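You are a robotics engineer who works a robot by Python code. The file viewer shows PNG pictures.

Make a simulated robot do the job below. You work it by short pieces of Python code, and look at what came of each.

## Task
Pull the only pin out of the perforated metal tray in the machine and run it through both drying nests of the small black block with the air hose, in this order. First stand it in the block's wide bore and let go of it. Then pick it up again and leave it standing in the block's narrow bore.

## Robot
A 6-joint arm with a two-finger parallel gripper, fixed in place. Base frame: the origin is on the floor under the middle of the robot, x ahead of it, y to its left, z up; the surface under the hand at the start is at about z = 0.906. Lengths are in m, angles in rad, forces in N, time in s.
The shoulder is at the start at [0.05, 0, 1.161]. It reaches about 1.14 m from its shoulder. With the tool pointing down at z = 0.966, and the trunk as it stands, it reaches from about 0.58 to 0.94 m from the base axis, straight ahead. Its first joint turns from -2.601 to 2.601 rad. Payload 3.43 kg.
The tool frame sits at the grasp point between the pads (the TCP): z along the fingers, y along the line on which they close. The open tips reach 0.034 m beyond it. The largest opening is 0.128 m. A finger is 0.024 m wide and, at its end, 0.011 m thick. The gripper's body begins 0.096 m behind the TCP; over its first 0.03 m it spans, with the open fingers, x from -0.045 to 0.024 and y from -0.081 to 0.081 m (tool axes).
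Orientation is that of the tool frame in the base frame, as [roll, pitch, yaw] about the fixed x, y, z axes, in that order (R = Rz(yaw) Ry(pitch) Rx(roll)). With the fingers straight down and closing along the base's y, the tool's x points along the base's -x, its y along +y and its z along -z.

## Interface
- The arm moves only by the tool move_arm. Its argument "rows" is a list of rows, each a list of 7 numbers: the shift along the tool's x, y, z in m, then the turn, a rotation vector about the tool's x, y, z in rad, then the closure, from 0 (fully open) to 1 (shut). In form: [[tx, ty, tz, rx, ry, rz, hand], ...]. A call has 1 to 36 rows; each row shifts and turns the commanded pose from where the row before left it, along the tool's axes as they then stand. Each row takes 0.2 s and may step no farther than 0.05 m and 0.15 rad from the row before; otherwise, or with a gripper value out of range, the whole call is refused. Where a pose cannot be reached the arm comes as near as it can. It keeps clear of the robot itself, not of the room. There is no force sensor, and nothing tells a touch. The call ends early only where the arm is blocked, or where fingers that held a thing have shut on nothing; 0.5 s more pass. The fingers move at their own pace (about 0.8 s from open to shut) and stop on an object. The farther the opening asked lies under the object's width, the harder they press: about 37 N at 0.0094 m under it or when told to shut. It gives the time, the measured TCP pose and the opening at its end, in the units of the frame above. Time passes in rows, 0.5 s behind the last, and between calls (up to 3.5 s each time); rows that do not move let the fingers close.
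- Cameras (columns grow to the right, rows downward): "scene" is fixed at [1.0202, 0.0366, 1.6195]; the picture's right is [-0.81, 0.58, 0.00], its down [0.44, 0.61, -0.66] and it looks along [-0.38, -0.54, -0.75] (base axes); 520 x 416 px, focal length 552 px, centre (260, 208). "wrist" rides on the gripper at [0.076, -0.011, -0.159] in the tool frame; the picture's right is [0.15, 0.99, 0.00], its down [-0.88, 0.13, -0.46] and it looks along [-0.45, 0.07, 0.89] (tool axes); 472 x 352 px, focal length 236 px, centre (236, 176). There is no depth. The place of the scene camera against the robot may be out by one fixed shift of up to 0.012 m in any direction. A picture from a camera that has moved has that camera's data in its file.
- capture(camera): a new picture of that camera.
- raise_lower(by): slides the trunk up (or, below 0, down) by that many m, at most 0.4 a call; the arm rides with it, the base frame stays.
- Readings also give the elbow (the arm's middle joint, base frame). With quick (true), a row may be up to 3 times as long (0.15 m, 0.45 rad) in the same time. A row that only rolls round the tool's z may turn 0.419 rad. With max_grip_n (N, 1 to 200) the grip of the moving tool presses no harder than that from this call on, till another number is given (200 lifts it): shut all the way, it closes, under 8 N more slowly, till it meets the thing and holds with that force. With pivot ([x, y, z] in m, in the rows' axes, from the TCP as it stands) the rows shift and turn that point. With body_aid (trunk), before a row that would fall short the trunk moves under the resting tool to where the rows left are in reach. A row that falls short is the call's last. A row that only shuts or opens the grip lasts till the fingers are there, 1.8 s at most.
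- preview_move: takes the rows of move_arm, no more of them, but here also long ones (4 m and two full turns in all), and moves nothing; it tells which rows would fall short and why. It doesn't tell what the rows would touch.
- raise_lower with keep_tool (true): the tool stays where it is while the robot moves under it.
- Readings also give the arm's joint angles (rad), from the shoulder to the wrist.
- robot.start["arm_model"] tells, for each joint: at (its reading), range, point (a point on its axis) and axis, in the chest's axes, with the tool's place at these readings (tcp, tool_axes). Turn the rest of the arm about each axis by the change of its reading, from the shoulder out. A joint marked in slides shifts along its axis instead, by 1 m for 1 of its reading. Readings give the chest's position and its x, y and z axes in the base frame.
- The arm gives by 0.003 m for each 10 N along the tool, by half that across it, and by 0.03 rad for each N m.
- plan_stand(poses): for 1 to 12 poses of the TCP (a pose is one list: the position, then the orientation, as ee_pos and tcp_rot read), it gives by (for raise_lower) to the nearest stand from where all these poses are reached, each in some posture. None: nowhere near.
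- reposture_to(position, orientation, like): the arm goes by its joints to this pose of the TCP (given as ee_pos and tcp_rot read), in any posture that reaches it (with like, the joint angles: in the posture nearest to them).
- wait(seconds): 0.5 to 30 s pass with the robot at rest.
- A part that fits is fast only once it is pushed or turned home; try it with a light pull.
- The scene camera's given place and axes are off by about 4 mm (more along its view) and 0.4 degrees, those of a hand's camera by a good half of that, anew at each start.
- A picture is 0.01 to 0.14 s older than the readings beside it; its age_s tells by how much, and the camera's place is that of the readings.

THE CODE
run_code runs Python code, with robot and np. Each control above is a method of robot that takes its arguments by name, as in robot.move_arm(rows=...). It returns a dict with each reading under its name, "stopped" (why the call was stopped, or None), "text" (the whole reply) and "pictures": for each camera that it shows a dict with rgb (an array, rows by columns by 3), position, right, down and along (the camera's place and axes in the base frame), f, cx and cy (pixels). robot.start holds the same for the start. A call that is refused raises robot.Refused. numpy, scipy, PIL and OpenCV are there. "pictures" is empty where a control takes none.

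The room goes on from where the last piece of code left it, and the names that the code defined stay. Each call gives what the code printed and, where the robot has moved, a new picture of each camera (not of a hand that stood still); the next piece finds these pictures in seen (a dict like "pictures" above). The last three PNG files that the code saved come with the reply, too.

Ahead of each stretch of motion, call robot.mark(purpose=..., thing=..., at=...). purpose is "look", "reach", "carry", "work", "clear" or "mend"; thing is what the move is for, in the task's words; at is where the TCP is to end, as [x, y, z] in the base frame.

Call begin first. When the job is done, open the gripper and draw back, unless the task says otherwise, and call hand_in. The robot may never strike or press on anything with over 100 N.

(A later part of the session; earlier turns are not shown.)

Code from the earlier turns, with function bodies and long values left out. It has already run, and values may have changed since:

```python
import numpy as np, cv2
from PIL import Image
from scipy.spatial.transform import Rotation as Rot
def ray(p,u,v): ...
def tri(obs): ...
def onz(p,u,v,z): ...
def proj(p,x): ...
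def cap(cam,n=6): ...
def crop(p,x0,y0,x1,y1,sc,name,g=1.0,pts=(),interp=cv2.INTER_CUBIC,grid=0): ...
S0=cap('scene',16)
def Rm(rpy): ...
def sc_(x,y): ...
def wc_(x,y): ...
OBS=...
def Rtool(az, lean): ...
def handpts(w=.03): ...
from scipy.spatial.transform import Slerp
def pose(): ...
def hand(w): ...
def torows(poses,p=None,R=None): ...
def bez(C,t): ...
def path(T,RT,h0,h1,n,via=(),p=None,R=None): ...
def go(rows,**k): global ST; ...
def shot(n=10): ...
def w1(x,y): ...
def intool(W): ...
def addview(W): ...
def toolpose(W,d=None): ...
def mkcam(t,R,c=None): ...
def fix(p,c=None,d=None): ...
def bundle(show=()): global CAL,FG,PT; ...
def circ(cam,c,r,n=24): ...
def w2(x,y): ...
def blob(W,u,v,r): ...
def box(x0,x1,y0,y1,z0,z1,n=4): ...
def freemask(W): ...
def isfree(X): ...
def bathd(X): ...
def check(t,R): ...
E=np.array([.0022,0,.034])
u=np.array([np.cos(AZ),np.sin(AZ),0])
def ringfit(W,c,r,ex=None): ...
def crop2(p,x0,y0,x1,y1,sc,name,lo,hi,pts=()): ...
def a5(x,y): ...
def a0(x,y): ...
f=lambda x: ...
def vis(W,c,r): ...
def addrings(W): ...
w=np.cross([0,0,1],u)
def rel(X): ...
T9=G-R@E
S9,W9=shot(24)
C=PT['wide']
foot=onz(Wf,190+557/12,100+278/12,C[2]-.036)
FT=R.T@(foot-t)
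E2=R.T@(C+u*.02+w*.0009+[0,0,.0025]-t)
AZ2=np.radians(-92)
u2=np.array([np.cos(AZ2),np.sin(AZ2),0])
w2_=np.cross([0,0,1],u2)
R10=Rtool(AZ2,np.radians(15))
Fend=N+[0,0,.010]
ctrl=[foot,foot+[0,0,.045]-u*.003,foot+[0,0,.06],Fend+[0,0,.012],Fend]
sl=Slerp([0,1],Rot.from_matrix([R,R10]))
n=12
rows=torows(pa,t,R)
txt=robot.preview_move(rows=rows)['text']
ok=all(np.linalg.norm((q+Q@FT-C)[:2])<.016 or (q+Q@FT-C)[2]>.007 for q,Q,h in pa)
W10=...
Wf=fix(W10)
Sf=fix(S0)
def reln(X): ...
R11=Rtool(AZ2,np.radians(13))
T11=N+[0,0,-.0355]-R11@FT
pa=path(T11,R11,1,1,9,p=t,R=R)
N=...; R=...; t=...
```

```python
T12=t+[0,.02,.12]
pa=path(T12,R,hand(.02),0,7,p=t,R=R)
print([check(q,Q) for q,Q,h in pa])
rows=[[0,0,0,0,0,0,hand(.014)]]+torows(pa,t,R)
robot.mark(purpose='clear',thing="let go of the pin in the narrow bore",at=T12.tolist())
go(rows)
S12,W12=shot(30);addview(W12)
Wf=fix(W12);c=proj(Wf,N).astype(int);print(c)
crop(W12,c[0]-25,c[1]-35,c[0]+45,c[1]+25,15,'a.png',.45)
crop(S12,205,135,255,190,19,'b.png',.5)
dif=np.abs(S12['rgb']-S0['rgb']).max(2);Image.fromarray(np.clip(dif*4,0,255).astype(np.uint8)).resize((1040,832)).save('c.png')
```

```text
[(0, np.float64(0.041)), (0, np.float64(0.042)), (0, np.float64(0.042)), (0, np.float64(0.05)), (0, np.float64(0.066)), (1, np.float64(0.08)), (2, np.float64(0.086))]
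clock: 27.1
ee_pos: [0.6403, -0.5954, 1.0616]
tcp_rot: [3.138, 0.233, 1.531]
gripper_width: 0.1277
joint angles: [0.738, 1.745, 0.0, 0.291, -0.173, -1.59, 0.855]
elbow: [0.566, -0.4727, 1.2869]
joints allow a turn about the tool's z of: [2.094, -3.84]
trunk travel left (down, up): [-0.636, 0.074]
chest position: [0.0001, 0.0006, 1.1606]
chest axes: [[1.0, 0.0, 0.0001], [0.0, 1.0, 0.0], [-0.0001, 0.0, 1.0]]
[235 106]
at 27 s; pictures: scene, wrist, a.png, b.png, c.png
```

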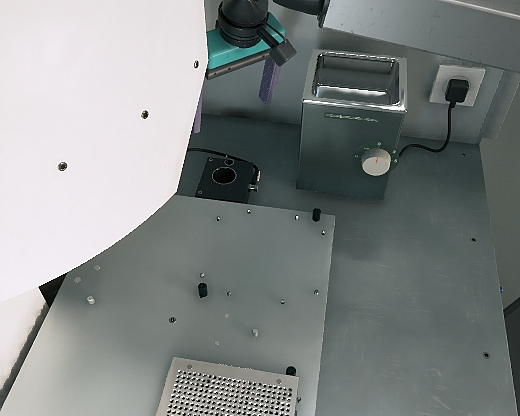

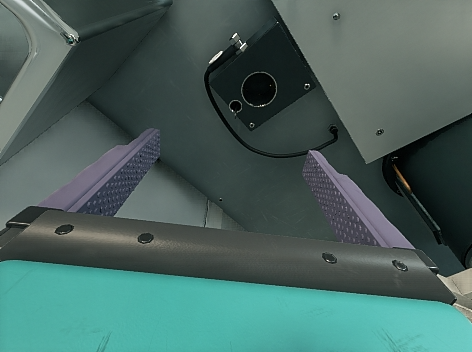

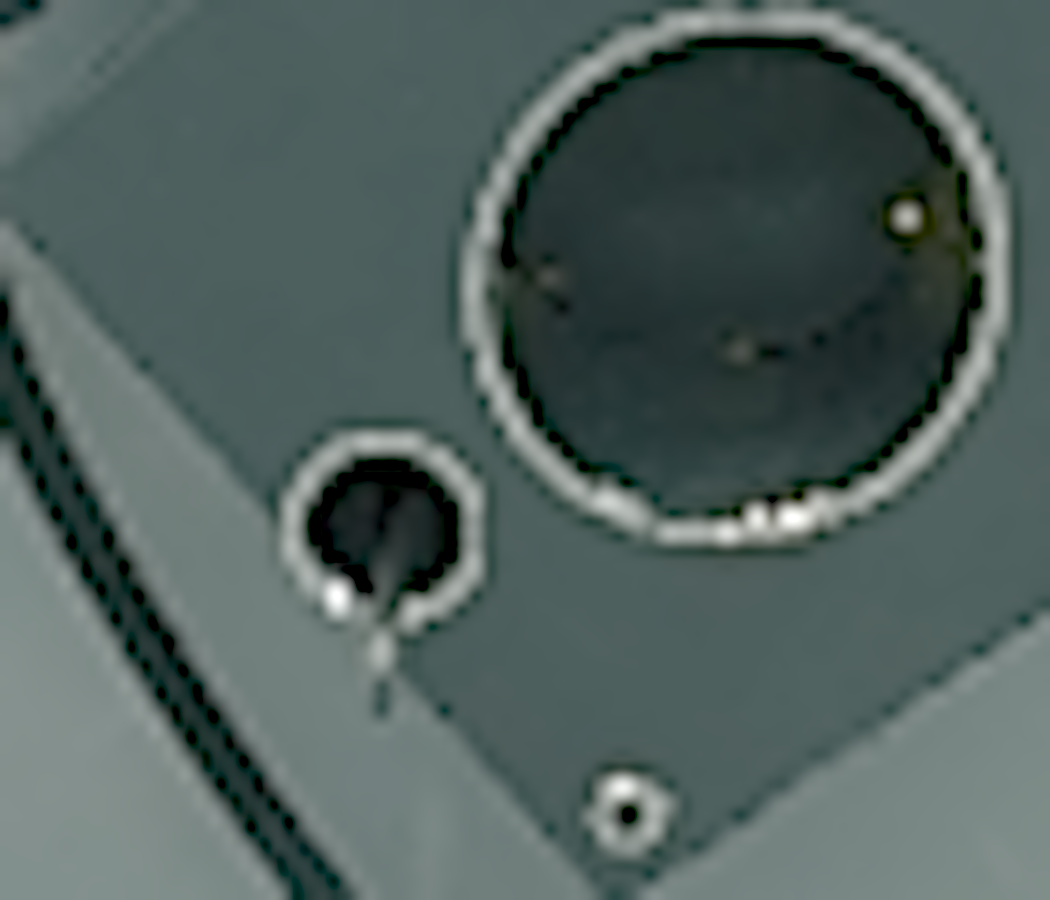

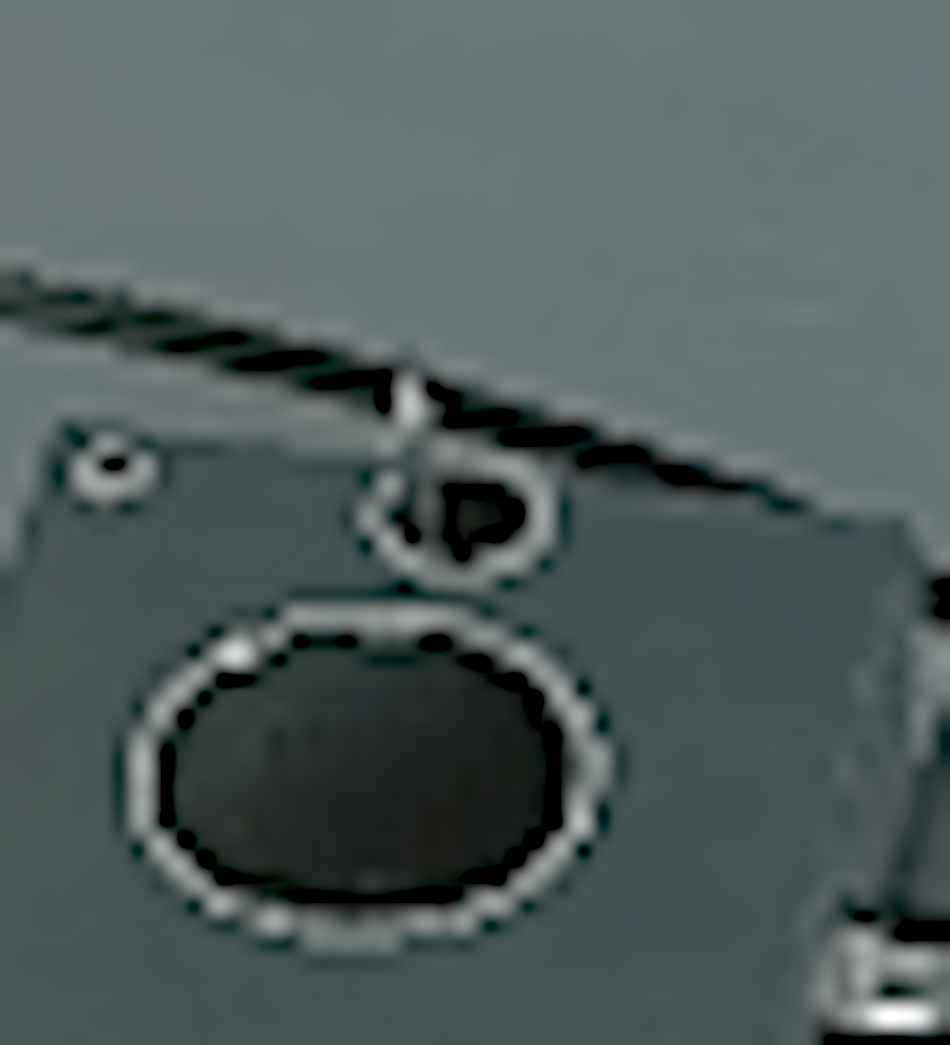

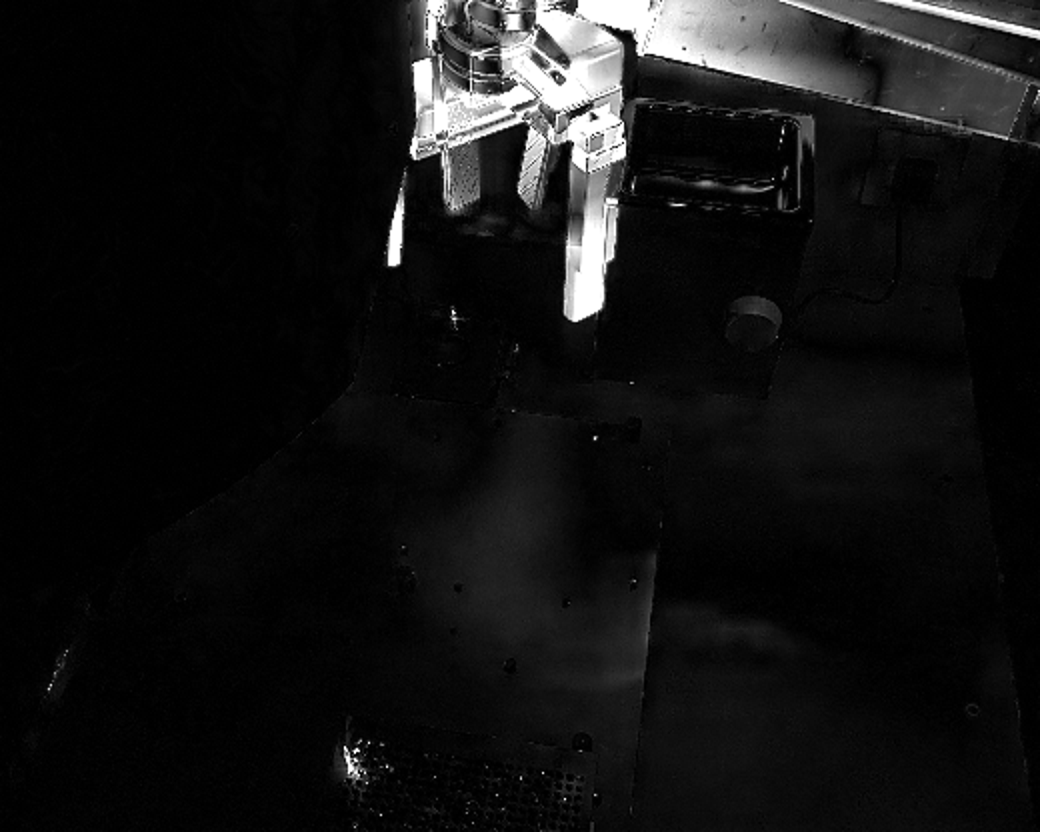

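Request:
hand_in()

```text
Handed in.
```

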